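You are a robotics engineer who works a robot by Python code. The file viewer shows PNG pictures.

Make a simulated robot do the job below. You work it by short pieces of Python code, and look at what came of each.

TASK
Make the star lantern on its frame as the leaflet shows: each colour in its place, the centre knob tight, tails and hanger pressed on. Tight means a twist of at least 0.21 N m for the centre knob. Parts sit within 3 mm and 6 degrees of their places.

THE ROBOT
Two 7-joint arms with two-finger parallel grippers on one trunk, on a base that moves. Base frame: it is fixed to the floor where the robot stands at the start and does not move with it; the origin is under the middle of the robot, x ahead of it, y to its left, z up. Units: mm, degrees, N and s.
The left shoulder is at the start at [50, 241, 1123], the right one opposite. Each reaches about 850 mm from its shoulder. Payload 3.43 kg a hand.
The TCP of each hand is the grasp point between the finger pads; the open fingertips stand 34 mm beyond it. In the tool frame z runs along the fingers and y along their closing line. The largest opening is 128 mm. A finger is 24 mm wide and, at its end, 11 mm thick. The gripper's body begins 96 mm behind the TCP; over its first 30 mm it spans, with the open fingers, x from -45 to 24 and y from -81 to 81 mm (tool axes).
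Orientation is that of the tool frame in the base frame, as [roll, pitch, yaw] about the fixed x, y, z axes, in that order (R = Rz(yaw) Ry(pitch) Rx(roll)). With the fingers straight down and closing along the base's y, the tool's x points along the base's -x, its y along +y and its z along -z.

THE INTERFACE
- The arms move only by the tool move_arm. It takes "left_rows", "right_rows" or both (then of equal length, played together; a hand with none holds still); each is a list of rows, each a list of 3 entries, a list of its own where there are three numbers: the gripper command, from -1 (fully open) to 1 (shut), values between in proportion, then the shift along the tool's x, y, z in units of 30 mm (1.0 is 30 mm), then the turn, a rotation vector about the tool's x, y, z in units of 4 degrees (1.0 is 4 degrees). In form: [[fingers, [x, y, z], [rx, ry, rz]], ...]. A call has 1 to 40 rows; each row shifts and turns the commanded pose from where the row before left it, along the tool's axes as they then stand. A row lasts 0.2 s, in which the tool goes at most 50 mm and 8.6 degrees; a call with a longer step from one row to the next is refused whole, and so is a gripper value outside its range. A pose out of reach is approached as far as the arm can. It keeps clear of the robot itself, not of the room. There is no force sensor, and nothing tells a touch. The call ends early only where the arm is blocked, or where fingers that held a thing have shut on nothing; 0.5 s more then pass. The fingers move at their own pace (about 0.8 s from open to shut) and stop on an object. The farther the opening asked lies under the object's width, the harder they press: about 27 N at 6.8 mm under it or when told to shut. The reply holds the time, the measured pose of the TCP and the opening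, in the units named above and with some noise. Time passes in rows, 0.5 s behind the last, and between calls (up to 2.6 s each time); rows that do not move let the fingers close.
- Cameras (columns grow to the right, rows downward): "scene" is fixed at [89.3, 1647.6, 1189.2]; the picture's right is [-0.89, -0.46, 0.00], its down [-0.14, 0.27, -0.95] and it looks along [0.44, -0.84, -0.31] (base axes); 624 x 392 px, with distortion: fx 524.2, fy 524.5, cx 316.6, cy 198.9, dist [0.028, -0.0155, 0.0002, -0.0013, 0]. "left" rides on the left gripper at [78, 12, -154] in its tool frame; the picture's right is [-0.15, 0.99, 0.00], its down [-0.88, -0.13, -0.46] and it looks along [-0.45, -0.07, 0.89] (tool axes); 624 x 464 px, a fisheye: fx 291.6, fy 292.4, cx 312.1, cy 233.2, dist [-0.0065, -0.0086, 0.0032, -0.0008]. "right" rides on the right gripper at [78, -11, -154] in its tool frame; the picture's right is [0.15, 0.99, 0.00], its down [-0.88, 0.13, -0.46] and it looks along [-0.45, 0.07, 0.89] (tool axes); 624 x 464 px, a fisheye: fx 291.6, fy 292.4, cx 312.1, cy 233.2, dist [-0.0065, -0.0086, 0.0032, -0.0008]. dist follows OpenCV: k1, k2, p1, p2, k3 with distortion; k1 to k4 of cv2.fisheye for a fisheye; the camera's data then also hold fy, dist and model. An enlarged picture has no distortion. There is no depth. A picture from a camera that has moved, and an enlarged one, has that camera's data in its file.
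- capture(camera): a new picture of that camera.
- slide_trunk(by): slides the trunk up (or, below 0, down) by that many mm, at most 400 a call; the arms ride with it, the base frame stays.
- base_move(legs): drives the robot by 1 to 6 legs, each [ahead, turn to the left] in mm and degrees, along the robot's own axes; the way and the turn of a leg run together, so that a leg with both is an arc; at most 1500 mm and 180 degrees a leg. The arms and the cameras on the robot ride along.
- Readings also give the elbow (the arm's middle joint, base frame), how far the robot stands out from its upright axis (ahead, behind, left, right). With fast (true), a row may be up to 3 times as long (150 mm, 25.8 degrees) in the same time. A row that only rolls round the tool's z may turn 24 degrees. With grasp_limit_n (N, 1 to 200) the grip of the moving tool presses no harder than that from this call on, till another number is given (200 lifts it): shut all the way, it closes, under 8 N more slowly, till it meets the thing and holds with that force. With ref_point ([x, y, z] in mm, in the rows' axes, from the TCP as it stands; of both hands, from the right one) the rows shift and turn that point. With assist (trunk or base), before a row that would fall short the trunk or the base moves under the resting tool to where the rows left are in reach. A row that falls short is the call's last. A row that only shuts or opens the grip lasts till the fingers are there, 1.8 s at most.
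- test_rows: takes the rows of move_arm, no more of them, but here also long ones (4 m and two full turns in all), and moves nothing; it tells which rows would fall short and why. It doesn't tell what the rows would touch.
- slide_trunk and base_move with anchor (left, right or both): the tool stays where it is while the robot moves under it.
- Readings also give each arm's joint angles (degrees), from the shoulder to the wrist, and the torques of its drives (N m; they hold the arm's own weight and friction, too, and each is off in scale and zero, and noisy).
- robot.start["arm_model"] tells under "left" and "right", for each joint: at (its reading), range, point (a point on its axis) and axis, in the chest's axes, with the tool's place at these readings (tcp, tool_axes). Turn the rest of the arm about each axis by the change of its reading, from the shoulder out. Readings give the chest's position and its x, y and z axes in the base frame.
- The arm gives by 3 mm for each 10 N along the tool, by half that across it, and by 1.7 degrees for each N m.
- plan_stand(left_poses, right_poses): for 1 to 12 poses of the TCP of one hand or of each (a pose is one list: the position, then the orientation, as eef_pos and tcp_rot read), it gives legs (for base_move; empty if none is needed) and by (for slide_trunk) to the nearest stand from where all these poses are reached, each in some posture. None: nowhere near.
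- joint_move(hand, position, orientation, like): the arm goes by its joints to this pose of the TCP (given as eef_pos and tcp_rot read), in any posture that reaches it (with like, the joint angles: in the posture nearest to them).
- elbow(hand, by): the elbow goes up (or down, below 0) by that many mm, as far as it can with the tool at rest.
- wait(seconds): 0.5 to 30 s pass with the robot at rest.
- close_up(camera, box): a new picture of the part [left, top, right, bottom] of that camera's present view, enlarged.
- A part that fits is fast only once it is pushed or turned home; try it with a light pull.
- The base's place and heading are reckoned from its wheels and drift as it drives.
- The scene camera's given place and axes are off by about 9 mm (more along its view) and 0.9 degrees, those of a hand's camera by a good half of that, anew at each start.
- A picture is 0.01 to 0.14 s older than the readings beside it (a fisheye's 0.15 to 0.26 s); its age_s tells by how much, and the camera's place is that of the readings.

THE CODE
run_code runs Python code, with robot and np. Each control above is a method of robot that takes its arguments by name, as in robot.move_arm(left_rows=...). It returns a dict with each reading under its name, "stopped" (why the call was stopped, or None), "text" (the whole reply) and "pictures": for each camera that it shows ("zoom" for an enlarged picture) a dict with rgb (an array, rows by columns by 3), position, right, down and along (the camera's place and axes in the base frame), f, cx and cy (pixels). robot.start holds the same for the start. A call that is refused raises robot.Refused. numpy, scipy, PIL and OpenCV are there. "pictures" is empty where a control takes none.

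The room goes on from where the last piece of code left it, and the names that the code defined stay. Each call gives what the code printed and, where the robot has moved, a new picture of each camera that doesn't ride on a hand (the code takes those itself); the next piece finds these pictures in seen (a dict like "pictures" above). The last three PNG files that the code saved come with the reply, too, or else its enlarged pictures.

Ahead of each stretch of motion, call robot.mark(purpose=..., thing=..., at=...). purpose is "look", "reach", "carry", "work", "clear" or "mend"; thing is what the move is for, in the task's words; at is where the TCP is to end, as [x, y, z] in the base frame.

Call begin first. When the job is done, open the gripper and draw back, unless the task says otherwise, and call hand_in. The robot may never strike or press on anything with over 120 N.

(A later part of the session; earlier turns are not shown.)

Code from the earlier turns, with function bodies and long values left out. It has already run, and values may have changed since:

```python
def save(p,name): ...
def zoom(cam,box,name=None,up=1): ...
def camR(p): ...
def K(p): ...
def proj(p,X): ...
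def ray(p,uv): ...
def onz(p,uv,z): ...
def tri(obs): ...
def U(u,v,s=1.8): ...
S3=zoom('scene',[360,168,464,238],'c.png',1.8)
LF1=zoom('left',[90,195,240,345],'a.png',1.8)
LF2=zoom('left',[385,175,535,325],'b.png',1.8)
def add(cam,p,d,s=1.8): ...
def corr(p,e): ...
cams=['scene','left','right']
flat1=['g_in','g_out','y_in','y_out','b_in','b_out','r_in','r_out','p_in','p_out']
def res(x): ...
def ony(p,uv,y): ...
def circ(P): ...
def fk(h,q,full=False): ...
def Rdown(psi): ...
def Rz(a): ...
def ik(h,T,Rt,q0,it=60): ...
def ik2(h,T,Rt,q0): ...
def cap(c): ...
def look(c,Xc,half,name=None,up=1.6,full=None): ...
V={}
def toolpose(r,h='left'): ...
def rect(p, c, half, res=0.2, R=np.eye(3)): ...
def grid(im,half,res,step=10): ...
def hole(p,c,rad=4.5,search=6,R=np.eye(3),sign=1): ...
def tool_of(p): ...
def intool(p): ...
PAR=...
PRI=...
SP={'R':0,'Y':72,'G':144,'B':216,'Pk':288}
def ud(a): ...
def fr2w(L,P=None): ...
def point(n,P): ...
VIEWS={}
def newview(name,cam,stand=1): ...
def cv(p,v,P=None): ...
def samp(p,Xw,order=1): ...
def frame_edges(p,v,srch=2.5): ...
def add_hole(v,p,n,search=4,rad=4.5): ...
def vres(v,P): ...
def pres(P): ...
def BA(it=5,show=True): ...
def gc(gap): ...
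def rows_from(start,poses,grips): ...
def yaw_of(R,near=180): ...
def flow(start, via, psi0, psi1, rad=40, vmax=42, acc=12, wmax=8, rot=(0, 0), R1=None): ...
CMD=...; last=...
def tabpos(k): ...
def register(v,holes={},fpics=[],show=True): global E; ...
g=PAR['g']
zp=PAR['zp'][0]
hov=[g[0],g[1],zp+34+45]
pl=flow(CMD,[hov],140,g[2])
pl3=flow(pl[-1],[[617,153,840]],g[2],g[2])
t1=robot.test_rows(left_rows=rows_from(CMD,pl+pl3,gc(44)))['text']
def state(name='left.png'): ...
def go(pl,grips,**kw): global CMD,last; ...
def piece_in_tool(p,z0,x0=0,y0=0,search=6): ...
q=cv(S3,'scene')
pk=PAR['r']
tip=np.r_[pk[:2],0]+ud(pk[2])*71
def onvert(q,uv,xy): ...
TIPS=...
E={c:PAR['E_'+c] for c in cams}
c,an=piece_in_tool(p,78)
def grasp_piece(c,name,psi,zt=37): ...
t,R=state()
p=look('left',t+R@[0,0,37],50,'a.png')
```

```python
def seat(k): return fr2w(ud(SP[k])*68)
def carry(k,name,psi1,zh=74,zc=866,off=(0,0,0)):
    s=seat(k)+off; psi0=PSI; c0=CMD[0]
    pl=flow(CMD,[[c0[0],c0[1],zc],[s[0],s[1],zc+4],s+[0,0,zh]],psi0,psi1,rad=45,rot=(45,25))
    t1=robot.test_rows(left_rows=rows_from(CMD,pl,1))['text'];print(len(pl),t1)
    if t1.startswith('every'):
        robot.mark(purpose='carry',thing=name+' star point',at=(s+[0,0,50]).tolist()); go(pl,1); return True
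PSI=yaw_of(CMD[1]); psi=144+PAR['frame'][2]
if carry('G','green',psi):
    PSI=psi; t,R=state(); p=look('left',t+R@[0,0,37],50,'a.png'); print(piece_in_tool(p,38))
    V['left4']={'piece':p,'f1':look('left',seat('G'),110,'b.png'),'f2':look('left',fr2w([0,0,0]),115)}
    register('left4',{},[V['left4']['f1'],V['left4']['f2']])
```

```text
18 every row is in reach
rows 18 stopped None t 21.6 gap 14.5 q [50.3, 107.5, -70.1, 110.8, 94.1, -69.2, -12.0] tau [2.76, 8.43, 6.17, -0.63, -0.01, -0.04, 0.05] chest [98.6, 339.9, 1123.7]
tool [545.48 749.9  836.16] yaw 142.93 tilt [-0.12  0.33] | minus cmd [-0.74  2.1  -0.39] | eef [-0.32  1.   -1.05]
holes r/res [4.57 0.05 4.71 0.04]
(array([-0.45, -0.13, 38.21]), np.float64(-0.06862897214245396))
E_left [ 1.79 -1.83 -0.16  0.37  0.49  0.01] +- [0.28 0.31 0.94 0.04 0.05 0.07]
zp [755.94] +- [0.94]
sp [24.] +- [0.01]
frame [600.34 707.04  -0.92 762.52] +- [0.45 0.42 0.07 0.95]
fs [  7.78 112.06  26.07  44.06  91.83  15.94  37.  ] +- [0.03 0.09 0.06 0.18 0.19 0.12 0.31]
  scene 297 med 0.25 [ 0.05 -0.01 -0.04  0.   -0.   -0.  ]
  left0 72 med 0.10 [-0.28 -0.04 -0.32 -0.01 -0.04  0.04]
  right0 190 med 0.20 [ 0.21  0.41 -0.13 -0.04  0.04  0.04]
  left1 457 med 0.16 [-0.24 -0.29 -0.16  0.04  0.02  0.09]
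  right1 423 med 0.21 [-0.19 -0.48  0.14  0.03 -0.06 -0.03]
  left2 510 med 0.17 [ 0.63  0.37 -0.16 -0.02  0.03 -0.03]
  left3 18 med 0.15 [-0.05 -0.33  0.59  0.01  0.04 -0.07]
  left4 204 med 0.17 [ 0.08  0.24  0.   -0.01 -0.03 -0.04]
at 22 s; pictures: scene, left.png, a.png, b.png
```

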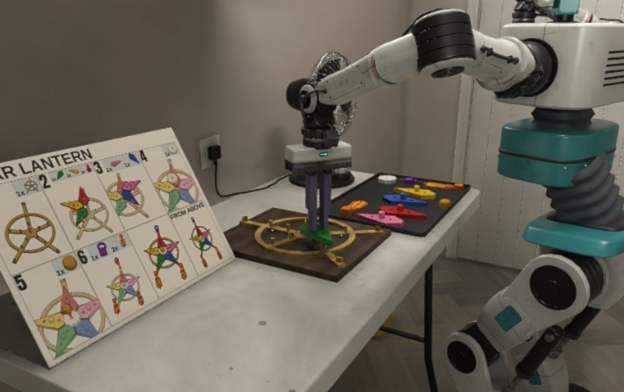

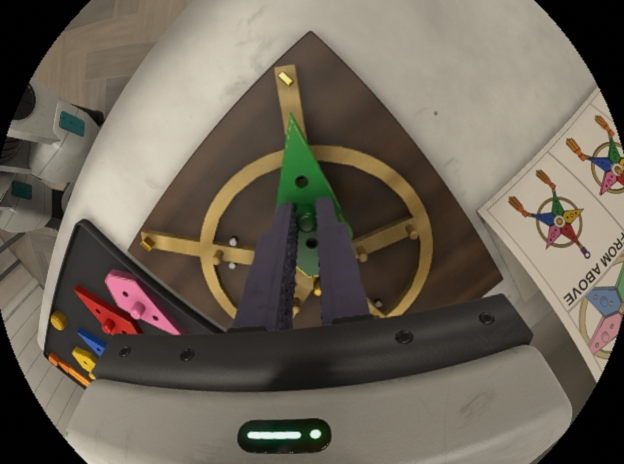

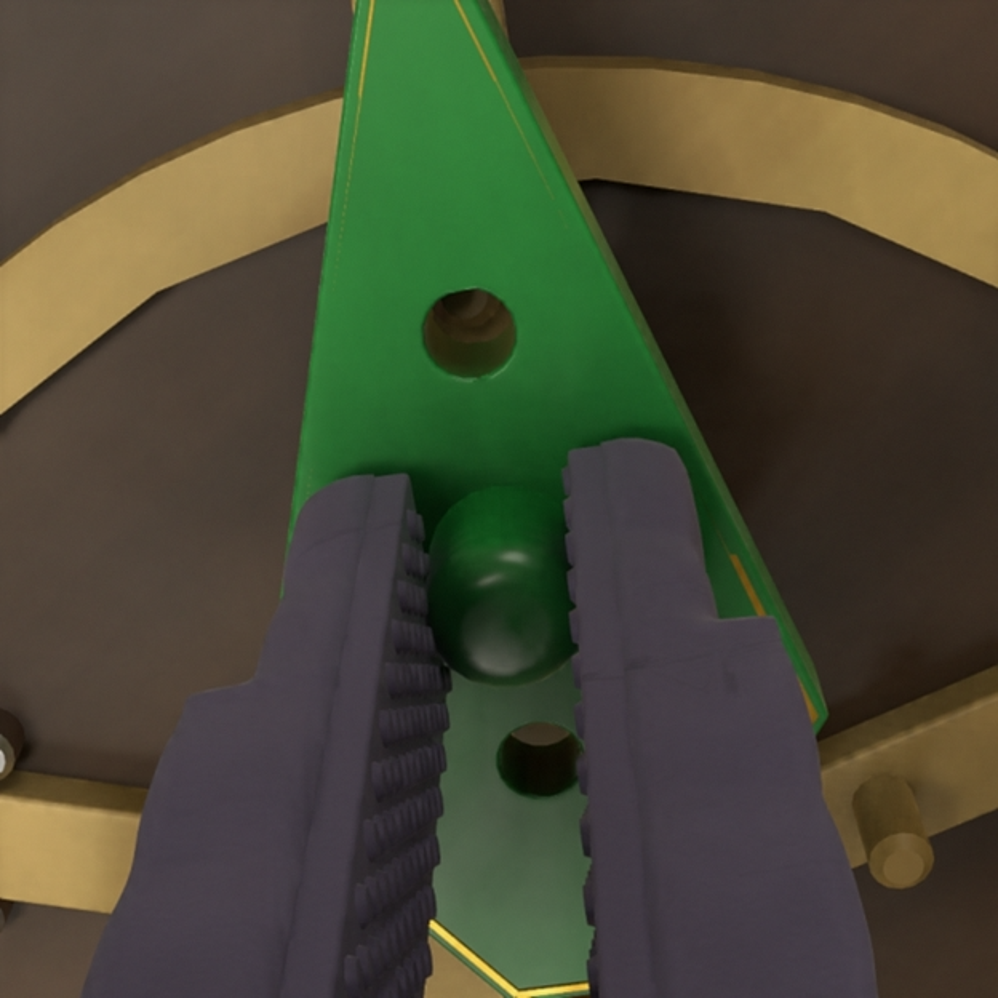

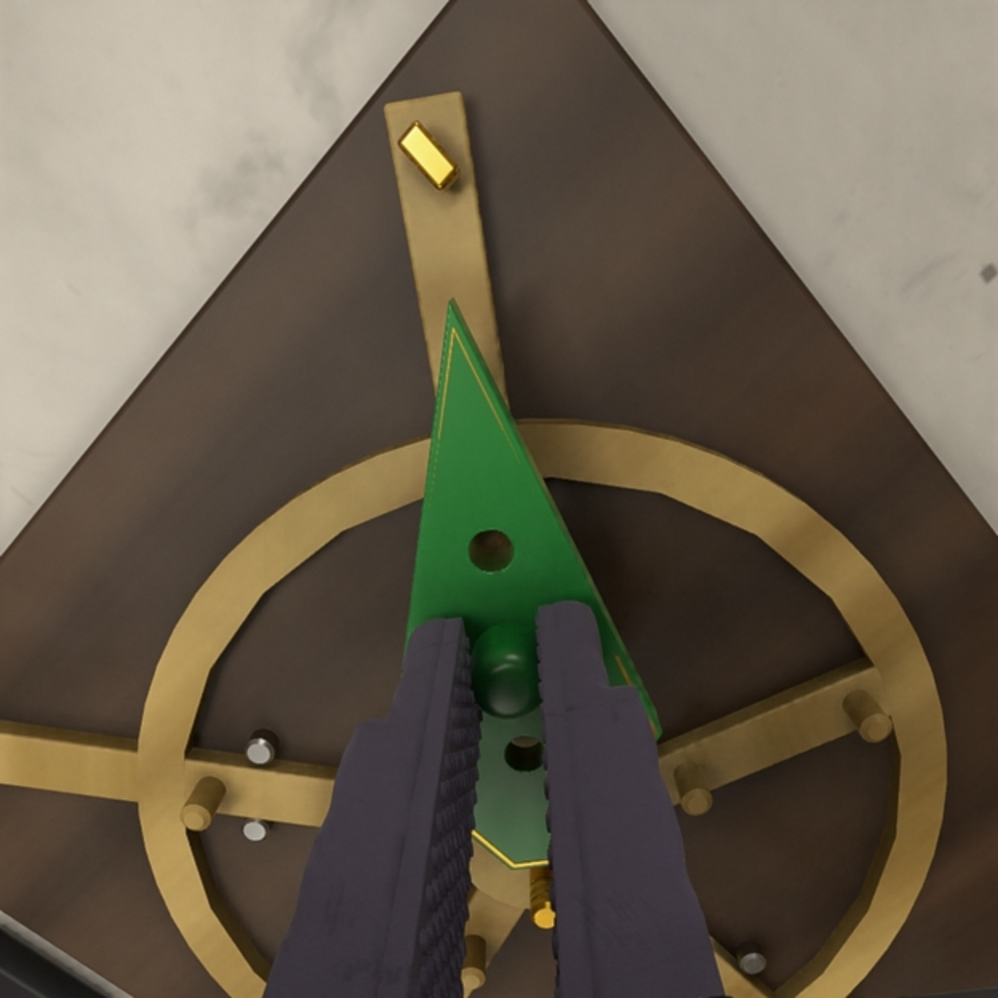

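```python
def tool_vis(p,v):
    q=cv(p,v); qi=intool(p); R=camR(q)@camR(qi).T; return q['position']-R@qi['position'],R
V['left4']['tabG']=look('left',tabpos('G'),30);V['left4']['tabB']=look('left',tabpos('B'),30)
def seat_err(k,v,p,flip=0):
    c,an=piece_in_tool(p,38); t,R=tool_vis(p,v); b=t+R@(c+[0,0,11.5]); d=seat(k)-b; da=(SP[k]+PAR['frame'][2]+flip-(yaw_of(R)-an)+180)%360-180
    print('in hand',c,an,'to seat',d,'turn',da); return d,da
def lower(d,da,extra=1.0,first=3,grip=1):
    global PSI
    c0=CMD[0]; PSI+=da; R=Rdown(PSI); n=max(2,int(np.ceil((-d[2]+extra-first)/6)))
    pl=[(c0+[d[0],d[1],-first],R)]+[(c0+[d[0],d[1],z],R) for z in np.linspace(-first,d[2]-extra,n+1)[1:]]
    go(pl,grip)
d,da=seat_err('G','left4',p)
robot.mark(purpose='carry',thing='green star point',at=(CMD[0]+d).tolist())
lower(d,da)
NV=[4]
def view_piece(k,flip=0):
    NV[0]+=1; v='left%d'%NV[0]; t,R=state(); p=look('left',t+R@[0,0,37],50,'a.png',1.2)
    V[v]={'piece':p,'f1':look('left',seat(k),110),'f2':look('left',fr2w([0,0,0]),125)}
    register(v,{},[V[v]['f1'],V[v]['f2']],False); r0=vres(v,PAR); print(v,len(r0),np.median(np.abs(r0)),PAR['N'+v],PAR['frame'])
    look('scene',seat(k)+[0,0,15],80,'b.png',1.4)
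    return seat_err(k,v,p,flip)
d,da=view_piece('G')
```

```text
holes r/res [4.57 0.05 4.71 0.04]
in hand [-0.42 -0.13 38.16] -0.1048344802487631 to seat [  0.22  -1.75 -24.09] turn 0.02278066474147522
rows 5 stopped None t 22.9 gap 14.5 q [48.7, 105.7, -72.2, 110.3, 92.0, -65.7, -10.6] tau [1.67, 6.75, 3.92, -0.27, 0.38, 0.07, -0.06] chest [98.2, 339.7, 1123.8]
tool [546.44 746.49 813.43] yaw 142.95 tilt [0.04 0.32] | minus cmd [0.   0.43 1.97] | eef [-0.54  1.05  0.24]
left5 208 0.19475665460720412 [ 0.24 -0.38 -0.41  0.06 -0.06  0.04] [600.43 706.84  -0.93 762.53]
holes r/res [3.84 0.41 4.46 0.07]
in hand [ 7.16 -2.04 23.61] -7.735075138217452 to seat [  7.02  -2.23 -15.91] turn -7.5502683655086
at 23 s; pictures: scene, left.png, a.png, b.png
```

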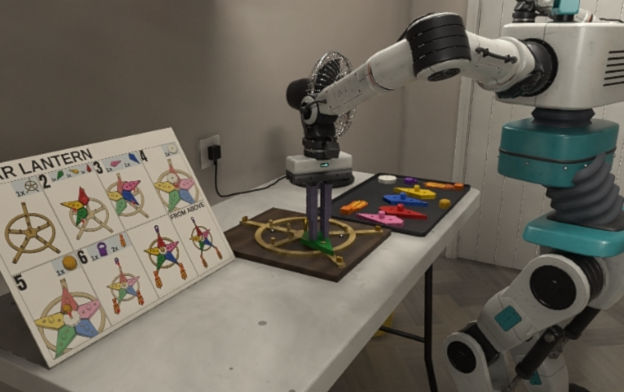

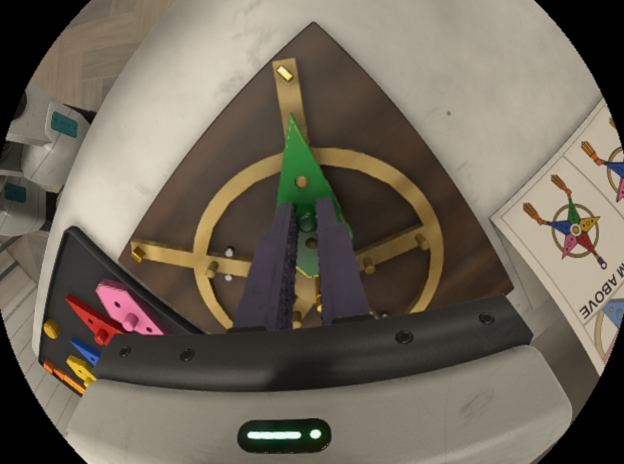

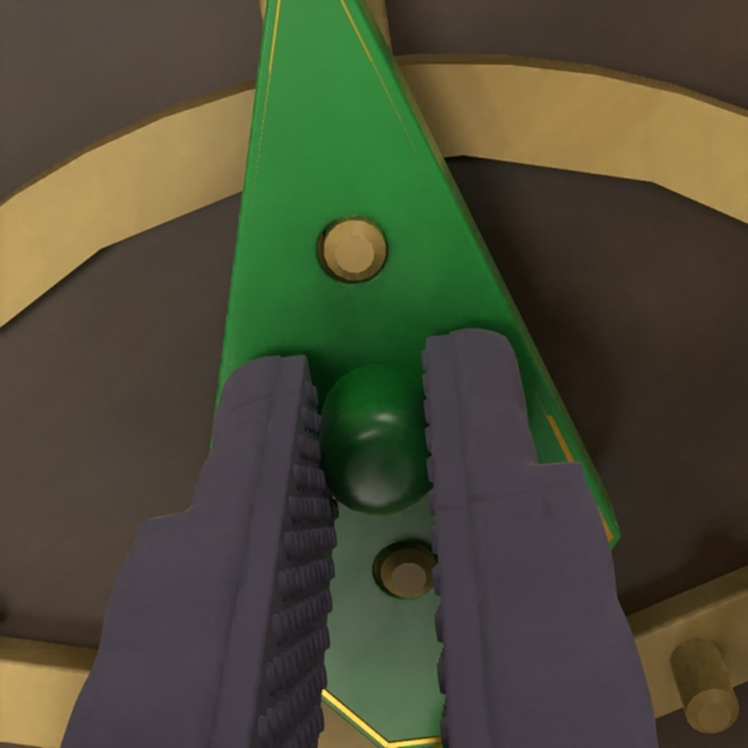

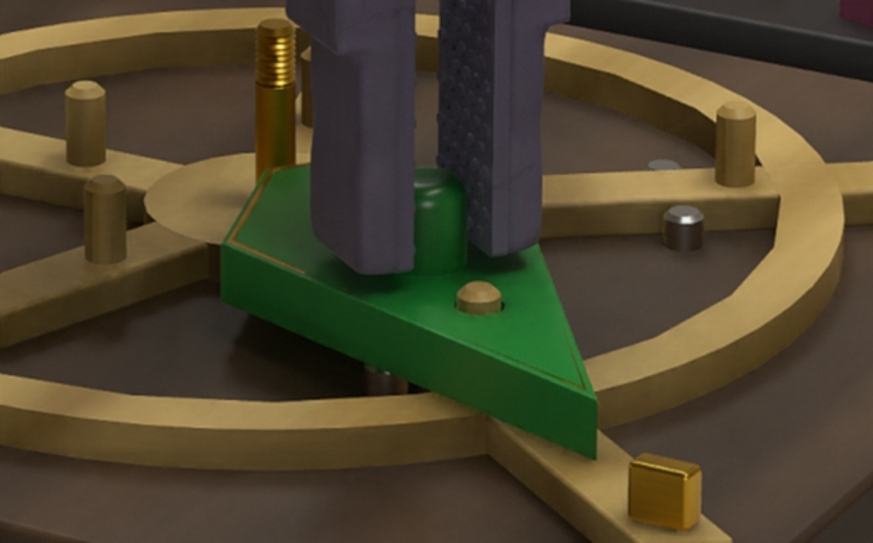

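```python
def plan_next(xy,z,psi1,gap,gap0=None,zc=858,via=[],rot=(30,15)):
    c0=CMD[0]; pl=flow(CMD,[[c0[0],c0[1],zc]]+via+[[xy[0],xy[1],zc],[xy[0],xy[1],z]],PSI,psi1,rad=50,rot=rot)
    gs=[gc(gap0 or gap)]*4+[gc(gap)]*(len(pl)-3); pl=[CMD]+pl
    t1=robot.test_rows(left_rows=rows_from(CMD,pl,gs))['text'];print(len(pl),t1); return pl,gs,t1.startswith('every')
zp=PAR['zp'][0]; y=PAR['y']
pl,gs,ok=plan_next(y,zp+68,y[2]+180,44)
print(robot.test_rows(left_rows=rows_from(CMD,pl+flow(pl[-1],[[617,153,840]],177,177),0))['text'])
```

```text
18 every row is in reach
every row is in reach
at 23 s; pictures: scene
```

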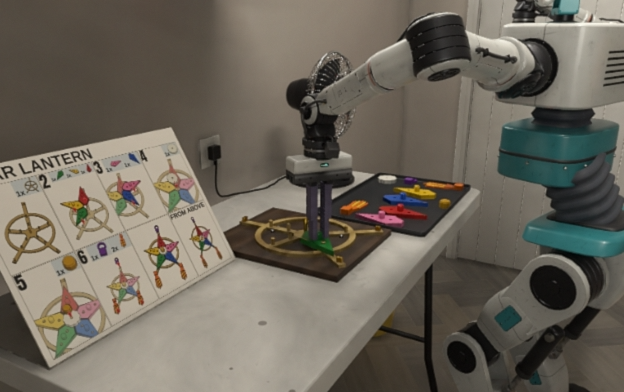

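```python
def release_and_go(pl,gs,was,nxt,at):
    global PSI
    robot.mark(purpose='clear',thing=was,at=CMD[0].tolist()); go(pl[:1],gs[:1])
    robot.mark(purpose='reach',thing=nxt,at=[float(a) for a in at]); go(pl[1:],gs[1:])
release_and_go(pl,gs,'green star point','yellow star point',[y[0],y[1],zp+38]); PSI=y[2]+180
def view_tray(keys):
    NV[0]+=1; v='left%d'%NV[0]; t,R=state()
    V[v]={k:look('left',[*PAR[k][:2],756],45,'a.png' if k==keys[0] else None,1.2) for k in keys}
    register(v,{n:V[v][n[0] if n!='rosette' else 'ros'] for n in flat1+['rosette'] if (n[0] if n!='rosette' else 'ros') in keys},show=False); print(v,PAR['N'+v],PAR['E_left'])
    return v
v=view_tray(['y','b','r','p'])
V[v]['knob']=look('left',[397,297,755],35,'b.png',1.2); V[v]['t2']=look('left',[425,140,750],65)
c,an=piece_in_tool(V[v]['y'],68); print(c,an)
```

```text
rows 1 stopped None t 23.9 gap 44.5 q [48.7, 106.0, -72.7, 110.4, 92.3, -64.8, -11.0] tau [3.41, 9.29, 5.87, -0.54, 0.08, -0.04, -0.05] chest [98.6, 339.9, 1123.7]
rows 17 stopped None t 27.8 gap 44.5 q [70.5, 22.8, -79.7, 105.8, 73.1, -97.2, 97.9] tau [11.29, 0.18, 6.33, 1.74, -0.03, 0.01, 0.0] chest [98.1, 339.7, 1122.0]
tool [488.68 250.14 824.14] yaw 177.16 tilt [ 0.24 -0.04] | minus cmd [-0.59  1.57  0.18] | eef [-0.97  1.53 -0.46]
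y_in True [0.23 0.13 0.  ]
y_out True [0.36 0.1  0.  ]
b_in True [0.34 0.29 0.  ]
b_out True [0.28 0.32 0.  ]
r_in True [0.18 0.25 0.  ]
r_out True [0.2  0.29 0.  ]
p_in True [0.16 0.08 0.  ]
p_out True [0.14 0.06 0.  ]
left6 [-0.23 -0.11  0.22  0.02  0.06  0.03] [ 1.78 -1.81 -0.39  0.39  0.48  0.02]
holes r/res [4.5  0.02 4.56 0.04]
[-0.43 -1.36 67.69] -0.11627262510800206
at 28 s; pictures: scene, left.png, a.png, b.png
```

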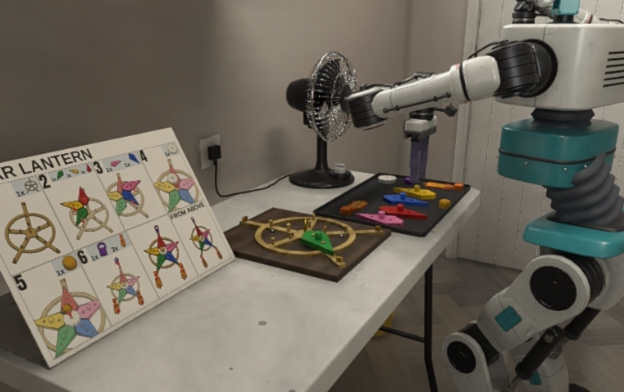

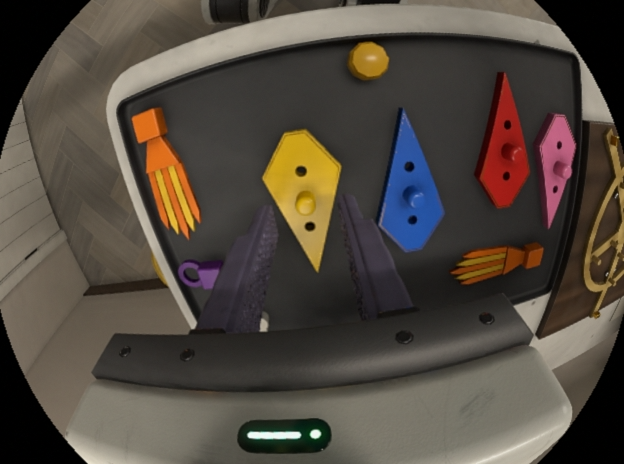

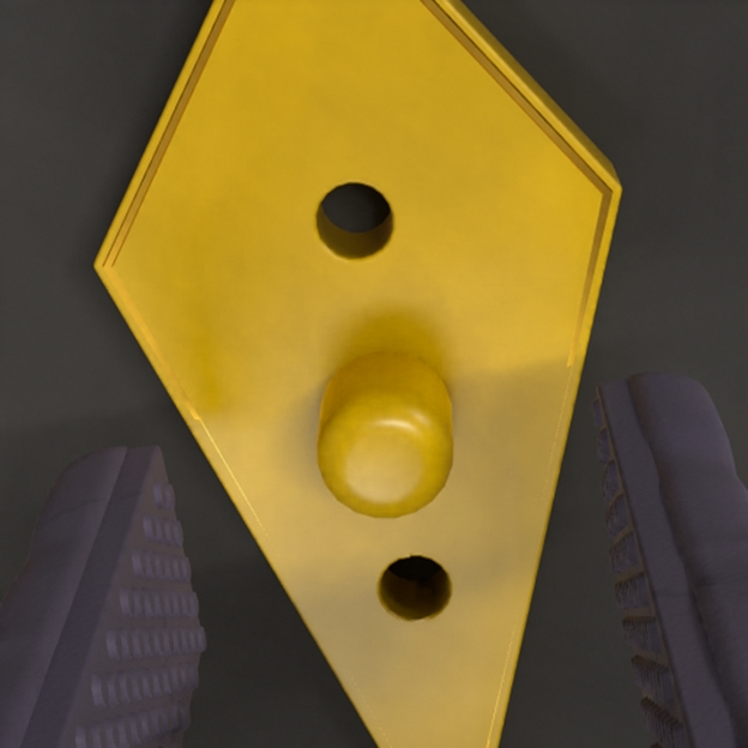

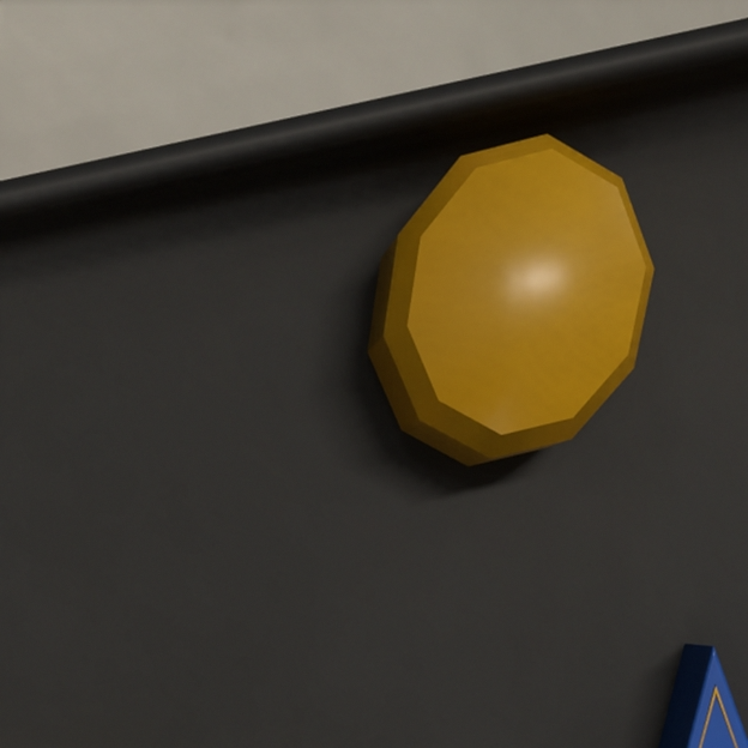

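```python
V[v]['han']=look('left',[560,130,752],40)
def seat_err(k,v,p,flip=0):
    c,an=piece_in_tool(p,38,search=3); t,R=tool_vis(p,v); b=t+R@(c+[0,0,12]); d=seat(k)-b; da=(SP[k]+PAR['frame'][2]+flip-(yaw_of(R)-an)+180)%360-180
    print('in hand',c,an,'to seat',d,'turn',da); return d,da
grasp_piece(c,'yellow',PSI)
t,R=tool_of(cap('left')); p=look('left',t+R@[0,0,37],50); c,an=piece_in_tool(p,37); print(c,an)
if 12<last['left_finger_gap']<17 and abs(c[2]-38)<3:
    psi=72+180+PAR['frame'][2]+an
    if carry('Y','yellow',psi,off=(0,-1.2,0)):
        PSI=psi; d,da=view_piece('Y',180)
```

```text
rows 5 stopped None t 29.8 gap 14.4 q [67.7, 22.4, -81.8, 103.8, 69.7, -94.2, 96.6] tau [11.6, -0.57, 6.23, 1.87, 0.09, -0.02, -0.01] chest [98.1, 339.7, 1122.0]
holes r/res [4.5  0.02 4.61 0.06]
[ 0.49 -0.13 36.67] 0.19055993944795258
19 every row is in reach
rows 19 stopped None t 34.0 gap 14.4 q [56.5, 94.6, -68.2, 91.8, 91.8, -78.4, 89.2] tau [4.99, 7.78, 6.69, -0.6, 0.1, -0.08, -0.03] chest [98.2, 339.7, 1122.5]
tool [621.42 771.66 837.41] yaw 251.15 tilt [0.05 0.47] | minus cmd [-0.9   1.6   0.49] | eef [-0.82 -0.36 -0.62]
left7 379 0.12919360704718758 [-0.09 -0.49 -0.45  0.03 -0.01  0.07] [600.04 707.58  -0.89 763.75]
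holes r/res [4.52 0.02 4.52 0.04]
in hand [ 1.02  0.14 35.94] 0.0471911353593852 to seat [  1.3    1.49 -25.84] turn 0.07466895993374578
at 34 s; pictures: scene, left.png, a.png, b.png
```

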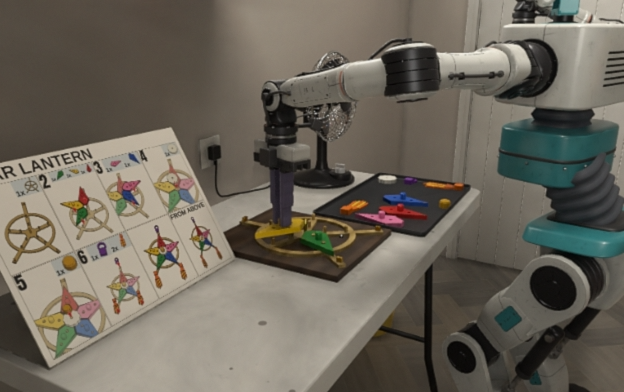

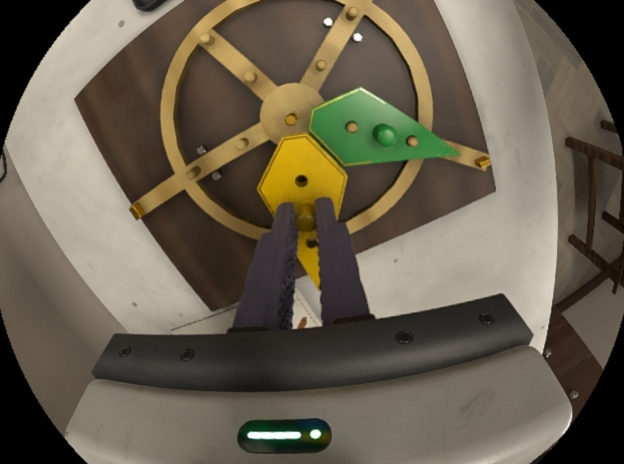

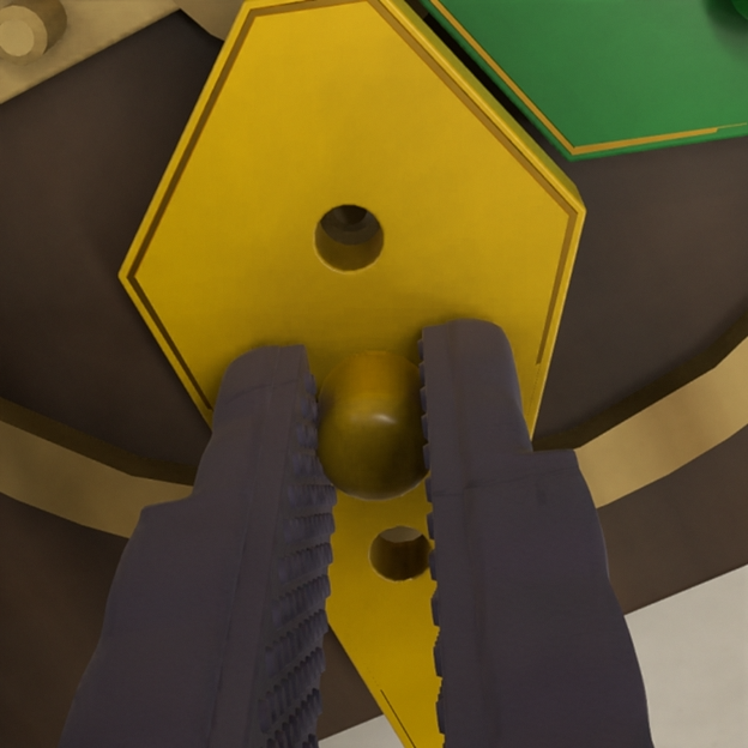

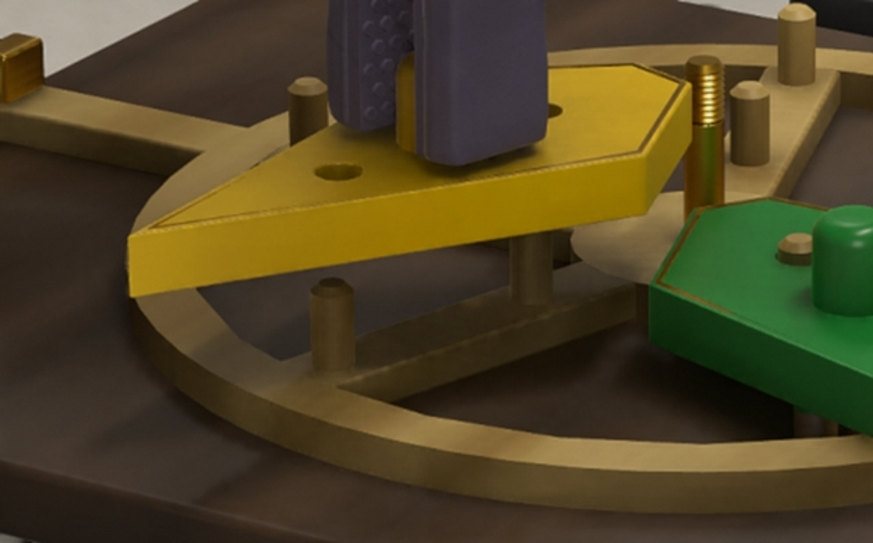

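```python
V['left7']['tabR']=look('left',tabpos('R'),30);V['left7']['tabG']=look('left',tabpos('G'),30);V['left7']['bolt']=look('left',fr2w([0,0,20]),30)
print(PAR['E_left'])
def put(k,name,d,da):
    robot.mark(purpose='carry',thing=name+' star point',at=(CMD[0]+d).tolist()); lower(d,da,extra=0.5)
    t,R=state(); look('left',t+R@[0,0,37],60,'a.png',1.2); look('scene',seat(k)+[0,0,15],80,'b.png',1.4)
put('Y','yellow',d,da)
```

```text
[ 1.9  -1.89 -1.52  0.38  0.49  0.02]
rows 5 stopped None t 35.4 gap 14.4 q [54.3, 93.4, -70.1, 90.2, 91.7, -74.2, 88.6] tau [4.06, 8.69, 5.11, -1.0, 0.04, -0.11, -0.08] chest [97.3, 339.0, 1123.2]
tool [622.02 772.98 811.39] yaw 251.03 tilt [0.15 0.32] | minus cmd [-1.6   1.43  0.8 ] | eef [-0.52 -0.85  0.22]
at 35 s; pictures: scene, left.png, a.png, b.png
```

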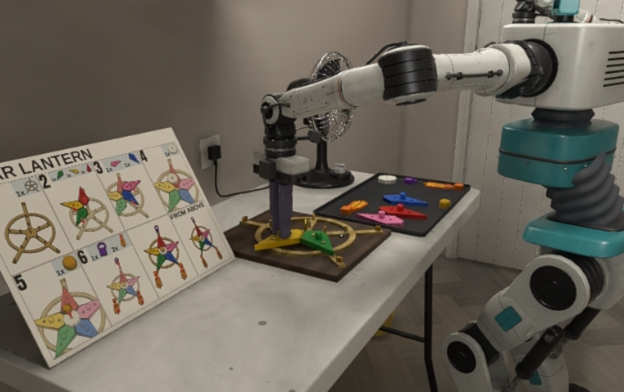

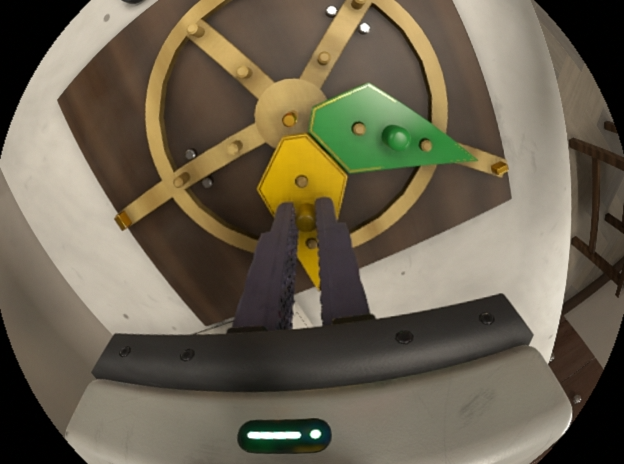

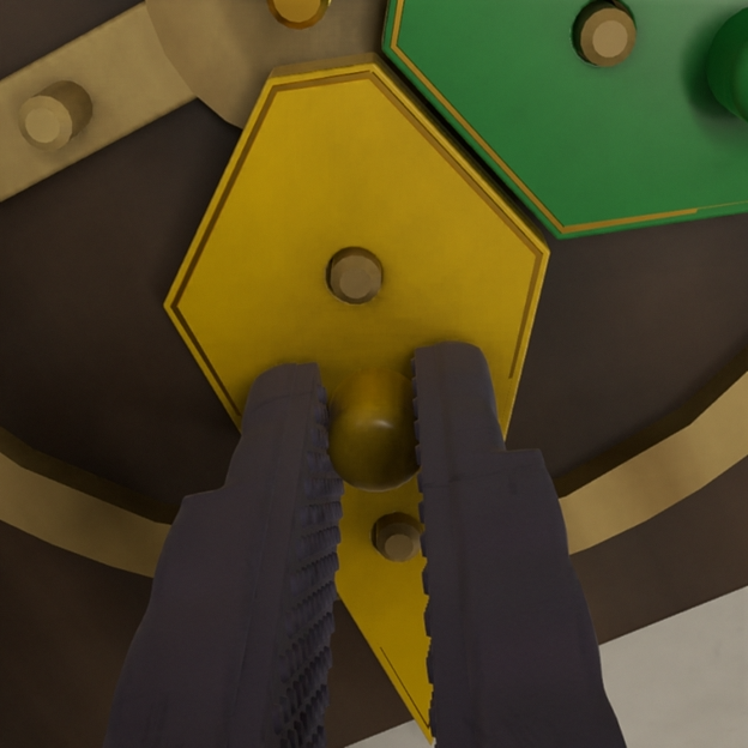

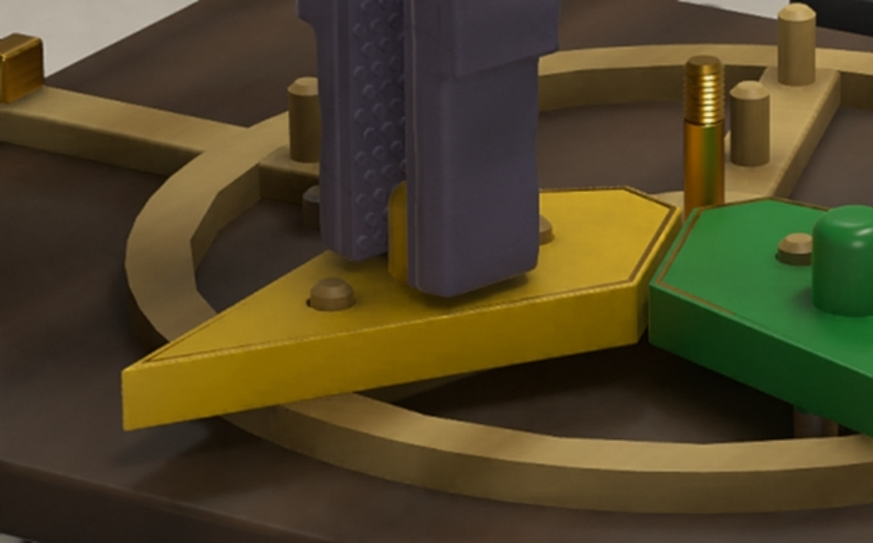

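```python
zp=PAR['zp'][0]; y=PAR['r']
pl,gs,ok=plan_next(y,zp+68,y[2],44)
s=seat('R'); pl2=flow(pl[-1],[s+[0,0,60]],y[2],-1,wmax=15); t2=robot.test_rows(left_rows=rows_from(CMD,pl+pl2,0))['text'];print(t2)
if ok and t2.startswith('every'):
    release_and_go(pl,gs,'yellow star point','red star point',[y[0],y[1],zp+37]); PSI=y[2]
    v=view_tray(['r','b','p']); V[v]['knob']=look('left',[397,303,755],35); V[v]['t1']=look('left',[595,475,750],70)
    c,an=piece_in_tool(V[v]['r'],68); print(c,an)
```

```text
15 every row is in reach
every row is in reach
rows 1 stopped None t 36.3 gap 44.5 q [54.3, 93.2, -70.2, 89.7, 92.0, -74.5, 88.1] tau [5.1, 7.97, 6.46, -0.84, 0.17, -0.17, -0.04] chest [97.7, 339.4, 1123.0]
rows 14 stopped None t 39.6 gap 44.5 q [61.8, 59.7, -73.6, 133.9, 74.4, -93.9, 90.8] tau [7.86, 2.36, 5.34, 1.47, 0.15, -0.08, 0.02] chest [97.6, 339.4, 1123.6]
tool [472.34 436.85 824.17] yaw 178.66 tilt [0.01 0.18] | minus cmd [-0.45  0.88 -1.  ] | eef [ 0.01  0.43 -2.18]
b_in True [-0.18  0.64  0.  ]
b_out True [-0.22  0.69  0.  ]
r_in True [-0.41  0.58  0.  ]
r_out True [-0.24  0.58  0.  ]
p_in True [-0.43  0.34  0.  ]
p_out True [-0.66  0.34  0.  ]
left8 [-0.43  0.29 -0.25 -0.01  0.01  0.06] [ 1.85 -1.86 -1.54  0.39  0.49  0.04]
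holes r/res [4.51 0.02 4.57 0.03]
[-0.41 -0.59 67.84] -0.08332216306606133
at 40 s; pictures: scene, left.png, a.png
```

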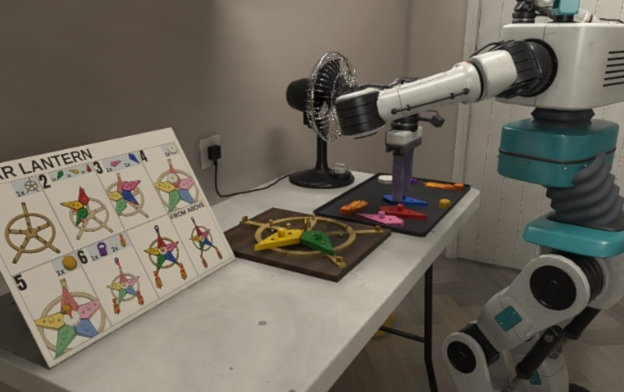

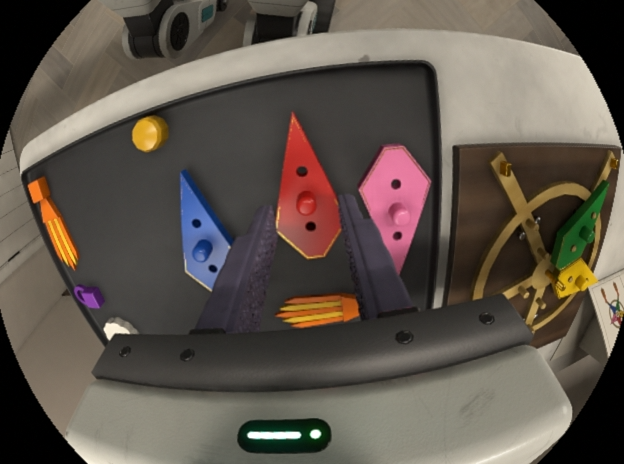

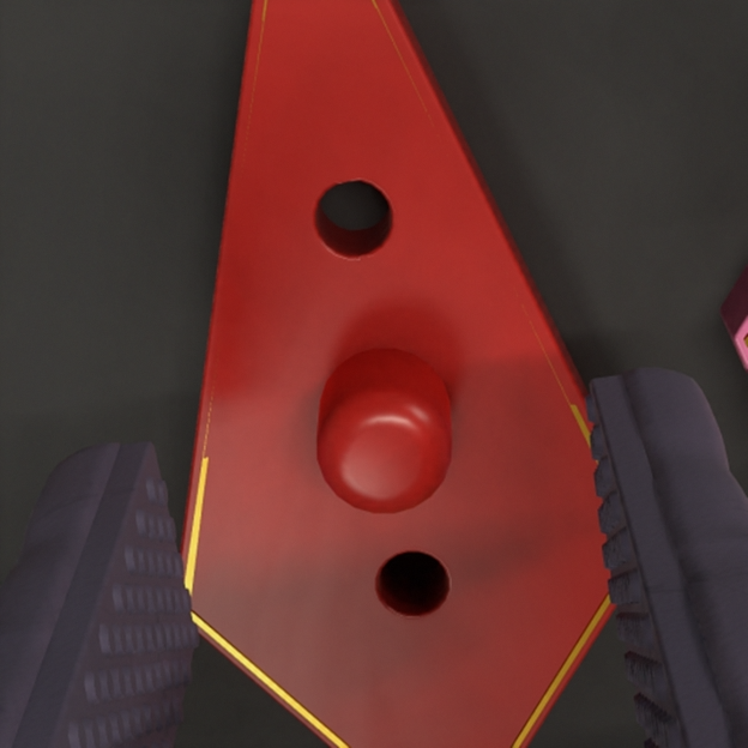

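```python
def take_and_carry(c,k,name,base):
    global PSI,d,da
    grasp_piece(c,name,PSI)
    t,R=tool_of(cap('left')); p=look('left',t+R@[0,0,37],50); c,an=piece_in_tool(p,37); print(c,an)
    if 12<last['left_finger_gap']<17 and abs(c[2]-37.5)<3:
        psi=base+PAR['frame'][2]+an
        if carry(k,name,psi,off=(0.5,-1.0,0)):
            PSI=psi; d,da=view_piece(k,base-SP[k])
take_and_carry(c,'R','red',0)
```

```text
rows 5 stopped None t 41.8 gap 14.2 q [58.1, 59.2, -75.9, 132.0, 69.1, -90.6, 89.8] tau [7.52, 2.52, 5.07, 1.64, 0.07, -0.07, 0.0] chest [97.7, 339.3, 1123.6]
holes r/res [4.51 0.03 4.62 0.06]
[ 0.31  0.03 36.51] 0.31043152840237154
28 every row is in reach
rows 28 stopped None t 47.9 gap 14.2 q [60.5, 82.3, -65.4, 87.8, 86.1, -85.1, -155.4] tau [7.01, 7.32, 6.64, 0.34, 0.13, 0.02, -0.04] chest [97.7, 339.3, 1123.2]
tool [666.05 706.34 838.64] yaw 359.27 tilt [0.15 0.17] | minus cmd [-2.46  0.79  0.92] | eef [-1.01  0.05  0.18]
left9 167 0.14039989963829475 [ 0.3   0.02  0.37  0.03 -0.02  0.12] [600.16 707.74  -0.9  763.63]
holes r/res [4.56 0.09 4.62 0.04]
in hand [ 0.17  0.27 36.82] 0.5119759157802248 to seat [  1.92   0.7  -25.82] turn 0.45520061286788405
at 48 s; pictures: scene, left.png, a.png, b.png
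```

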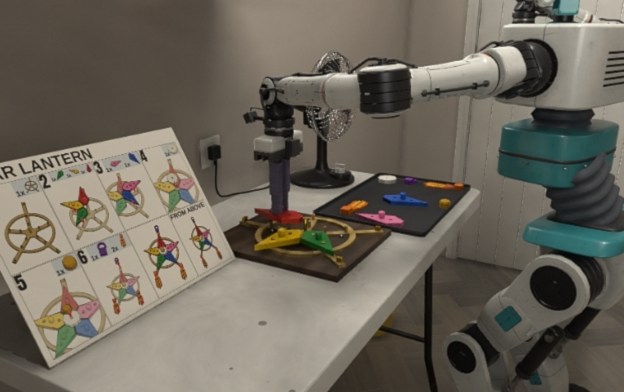

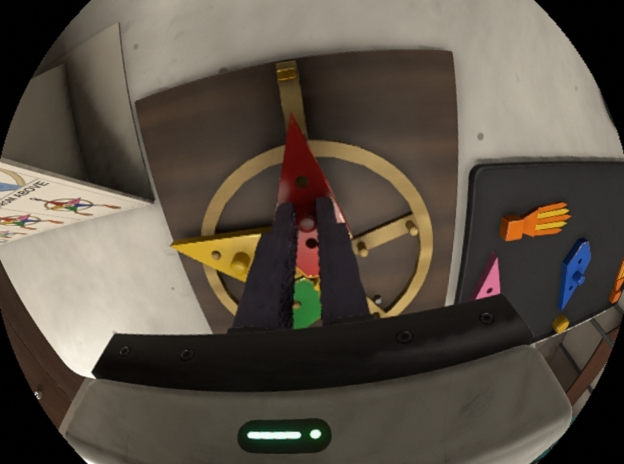

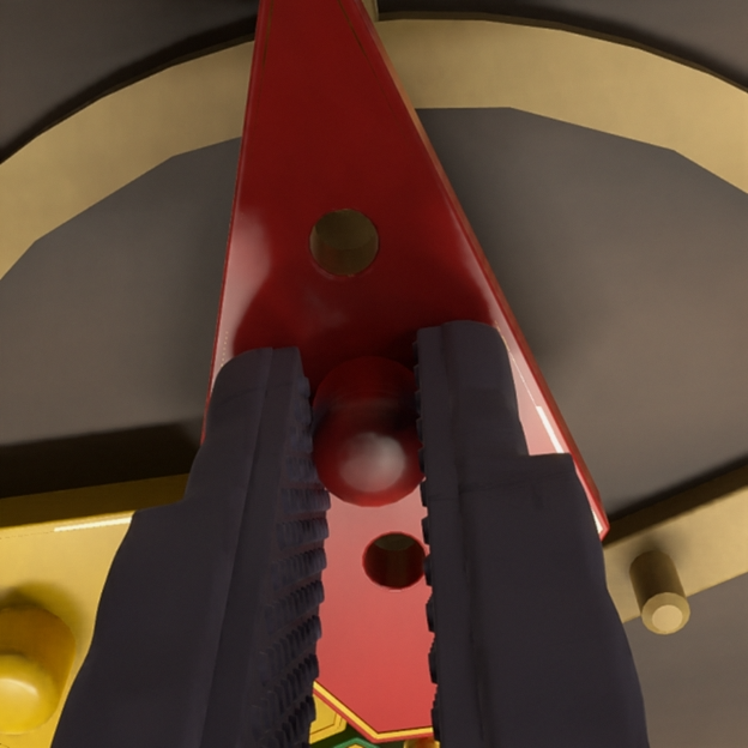

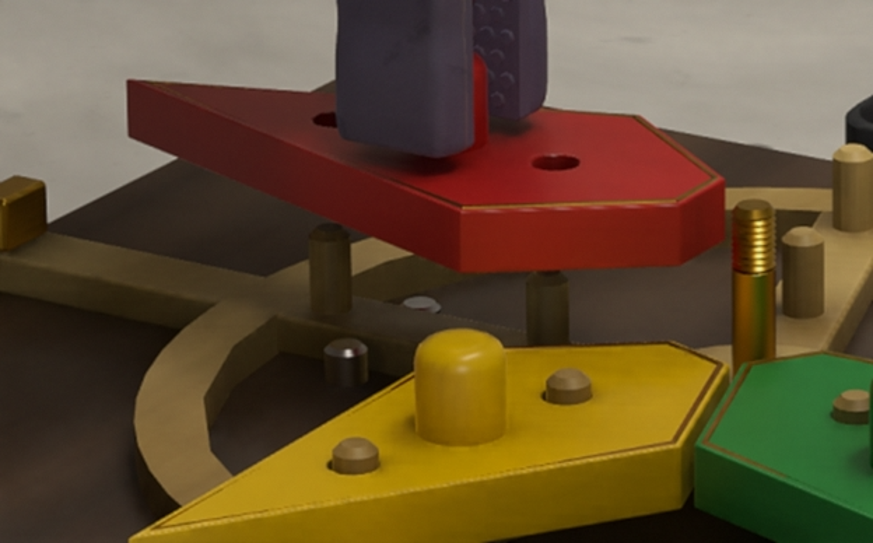

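```python
V['left9']['tabR']=look('left',tabpos('R'),30); V['left9']['t1']=look('left',[595,475,750],70)
put('R','red',d,0.3)
```

```text
rows 5 stopped None t 49.3 gap 14.2 q [63.7, 81.3, -73.3, 86.0, 86.5, -80.4, -155.7] tau [6.83, 4.76, 6.03, 0.11, 0.11, 0.19, 0.04] chest [97.2, 339.2, 1123.3]
tool [668.26 706.63 814.33] yaw 359.37 tilt [0.16 0.21] | minus cmd [-2.16  0.38  2.94] | eef [-0.92 -1.25 -0.39]
at 49 s; pictures: scene, left.png, a.png, b.png
```

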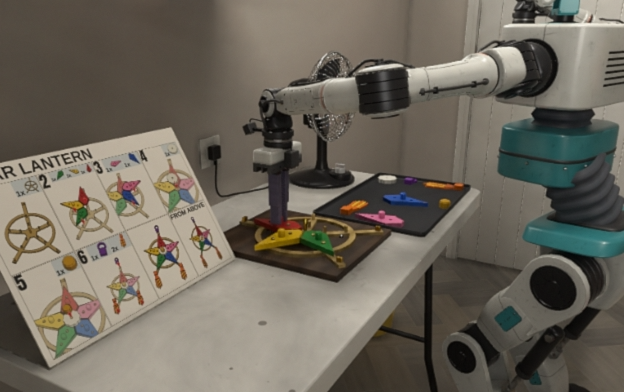

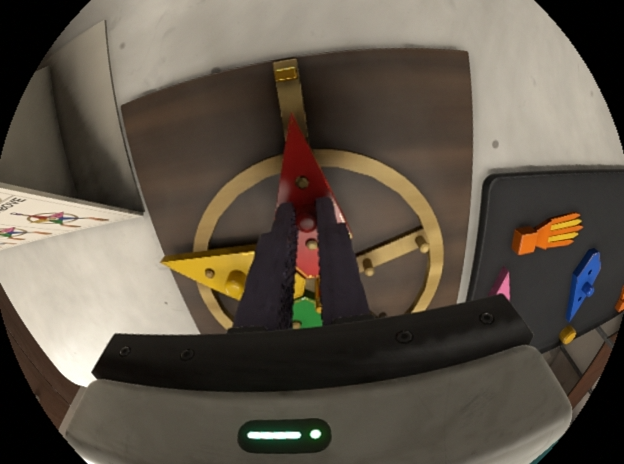

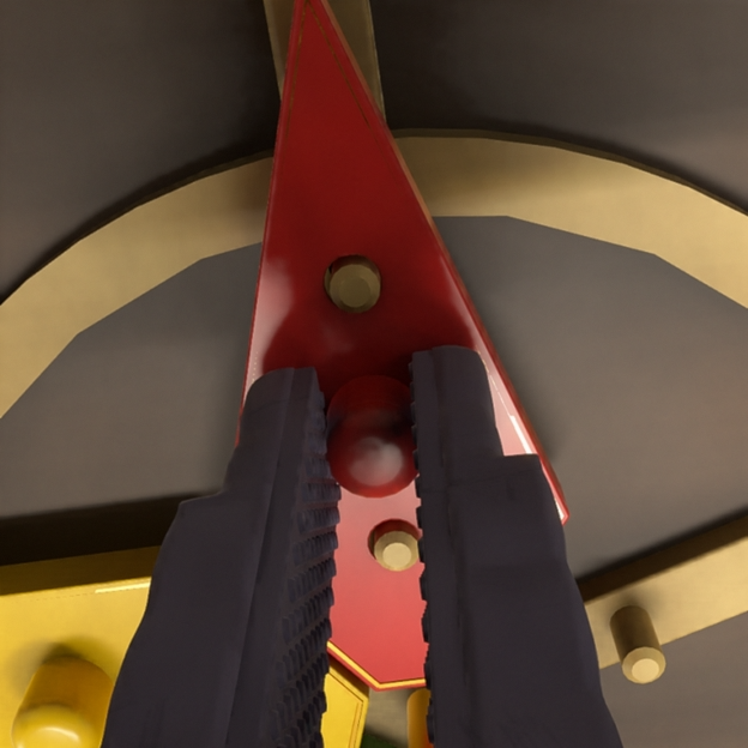

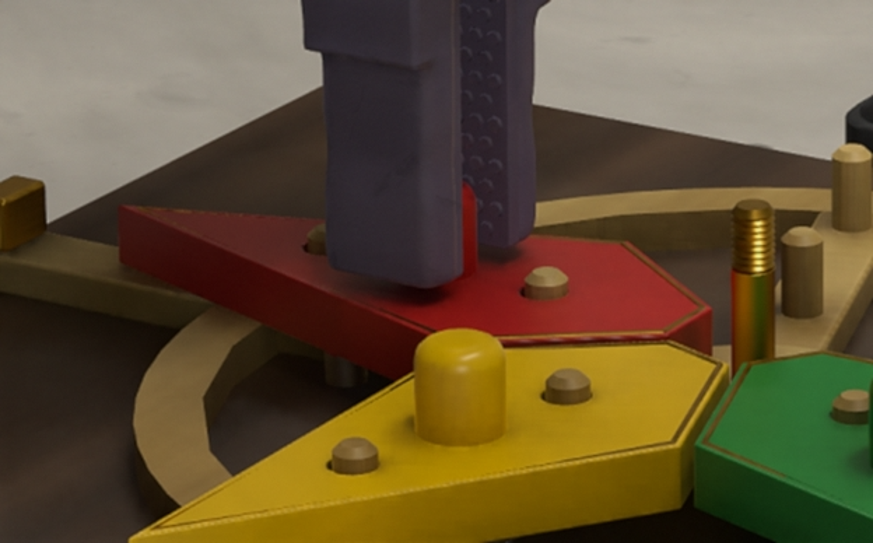

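```python
zp=PAR['zp'][0]; y=PAR['p']
pl,gs,ok=plan_next(y,zp+68,y[2]+180,44,rot=(20,10))
if ok:
    release_and_go(pl,gs,'red star point','pink star point',[y[0],y[1],zp+37]); PSI=y[2]+180
    v=view_tray(['p','b']); V[v]['tabB']=look('left',tabpos('B'),30)
    c,an=piece_in_tool(V[v]['p'],68); print(c,an)
```

```text
27 every row is in reach
rows 1 stopped None t 50.0 gap 44.6 q [63.7, 81.2, -73.3, 85.7, 86.7, -80.4, -156.0] tau [7.28, 5.42, 6.61, -0.31, 0.01, -0.05, -0.04] chest [97.6, 339.3, 1123.2]
rows 26 stopped None t 55.7 gap 44.6 q [60.7, 76.3, -72.8, 134.0, 77.3, -86.9, 76.0] tau [6.16, 4.23, 5.12, 1.02, 0.05, 0.0, -0.06] chest [97.6, 339.3, 1123.7]
tool [494.06 511.55 826.13] yaw 178.46 tilt [0.07 0.32] | minus cmd [-0.94  1.35  1.11] | eef [-1.3   1.09  0.19]
b_in True [-0.4  -0.43  0.  ]
b_out True [-0.5  -0.28  0.  ]
p_in True [0.04 0.41 0.  ]
p_out True [0.13 0.28 0.  ]
left10 [-0.41 -0.11  0.69 -0.    0.05 -0.12] [ 1.91 -1.84 -1.44  0.39  0.5   0.04]
holes r/res [4.49 0.01 4.51 0.03]
[-0.87 -1.35 68.81] -0.20802956417131083
at 56 s; pictures: scene, left.png, a.png
```

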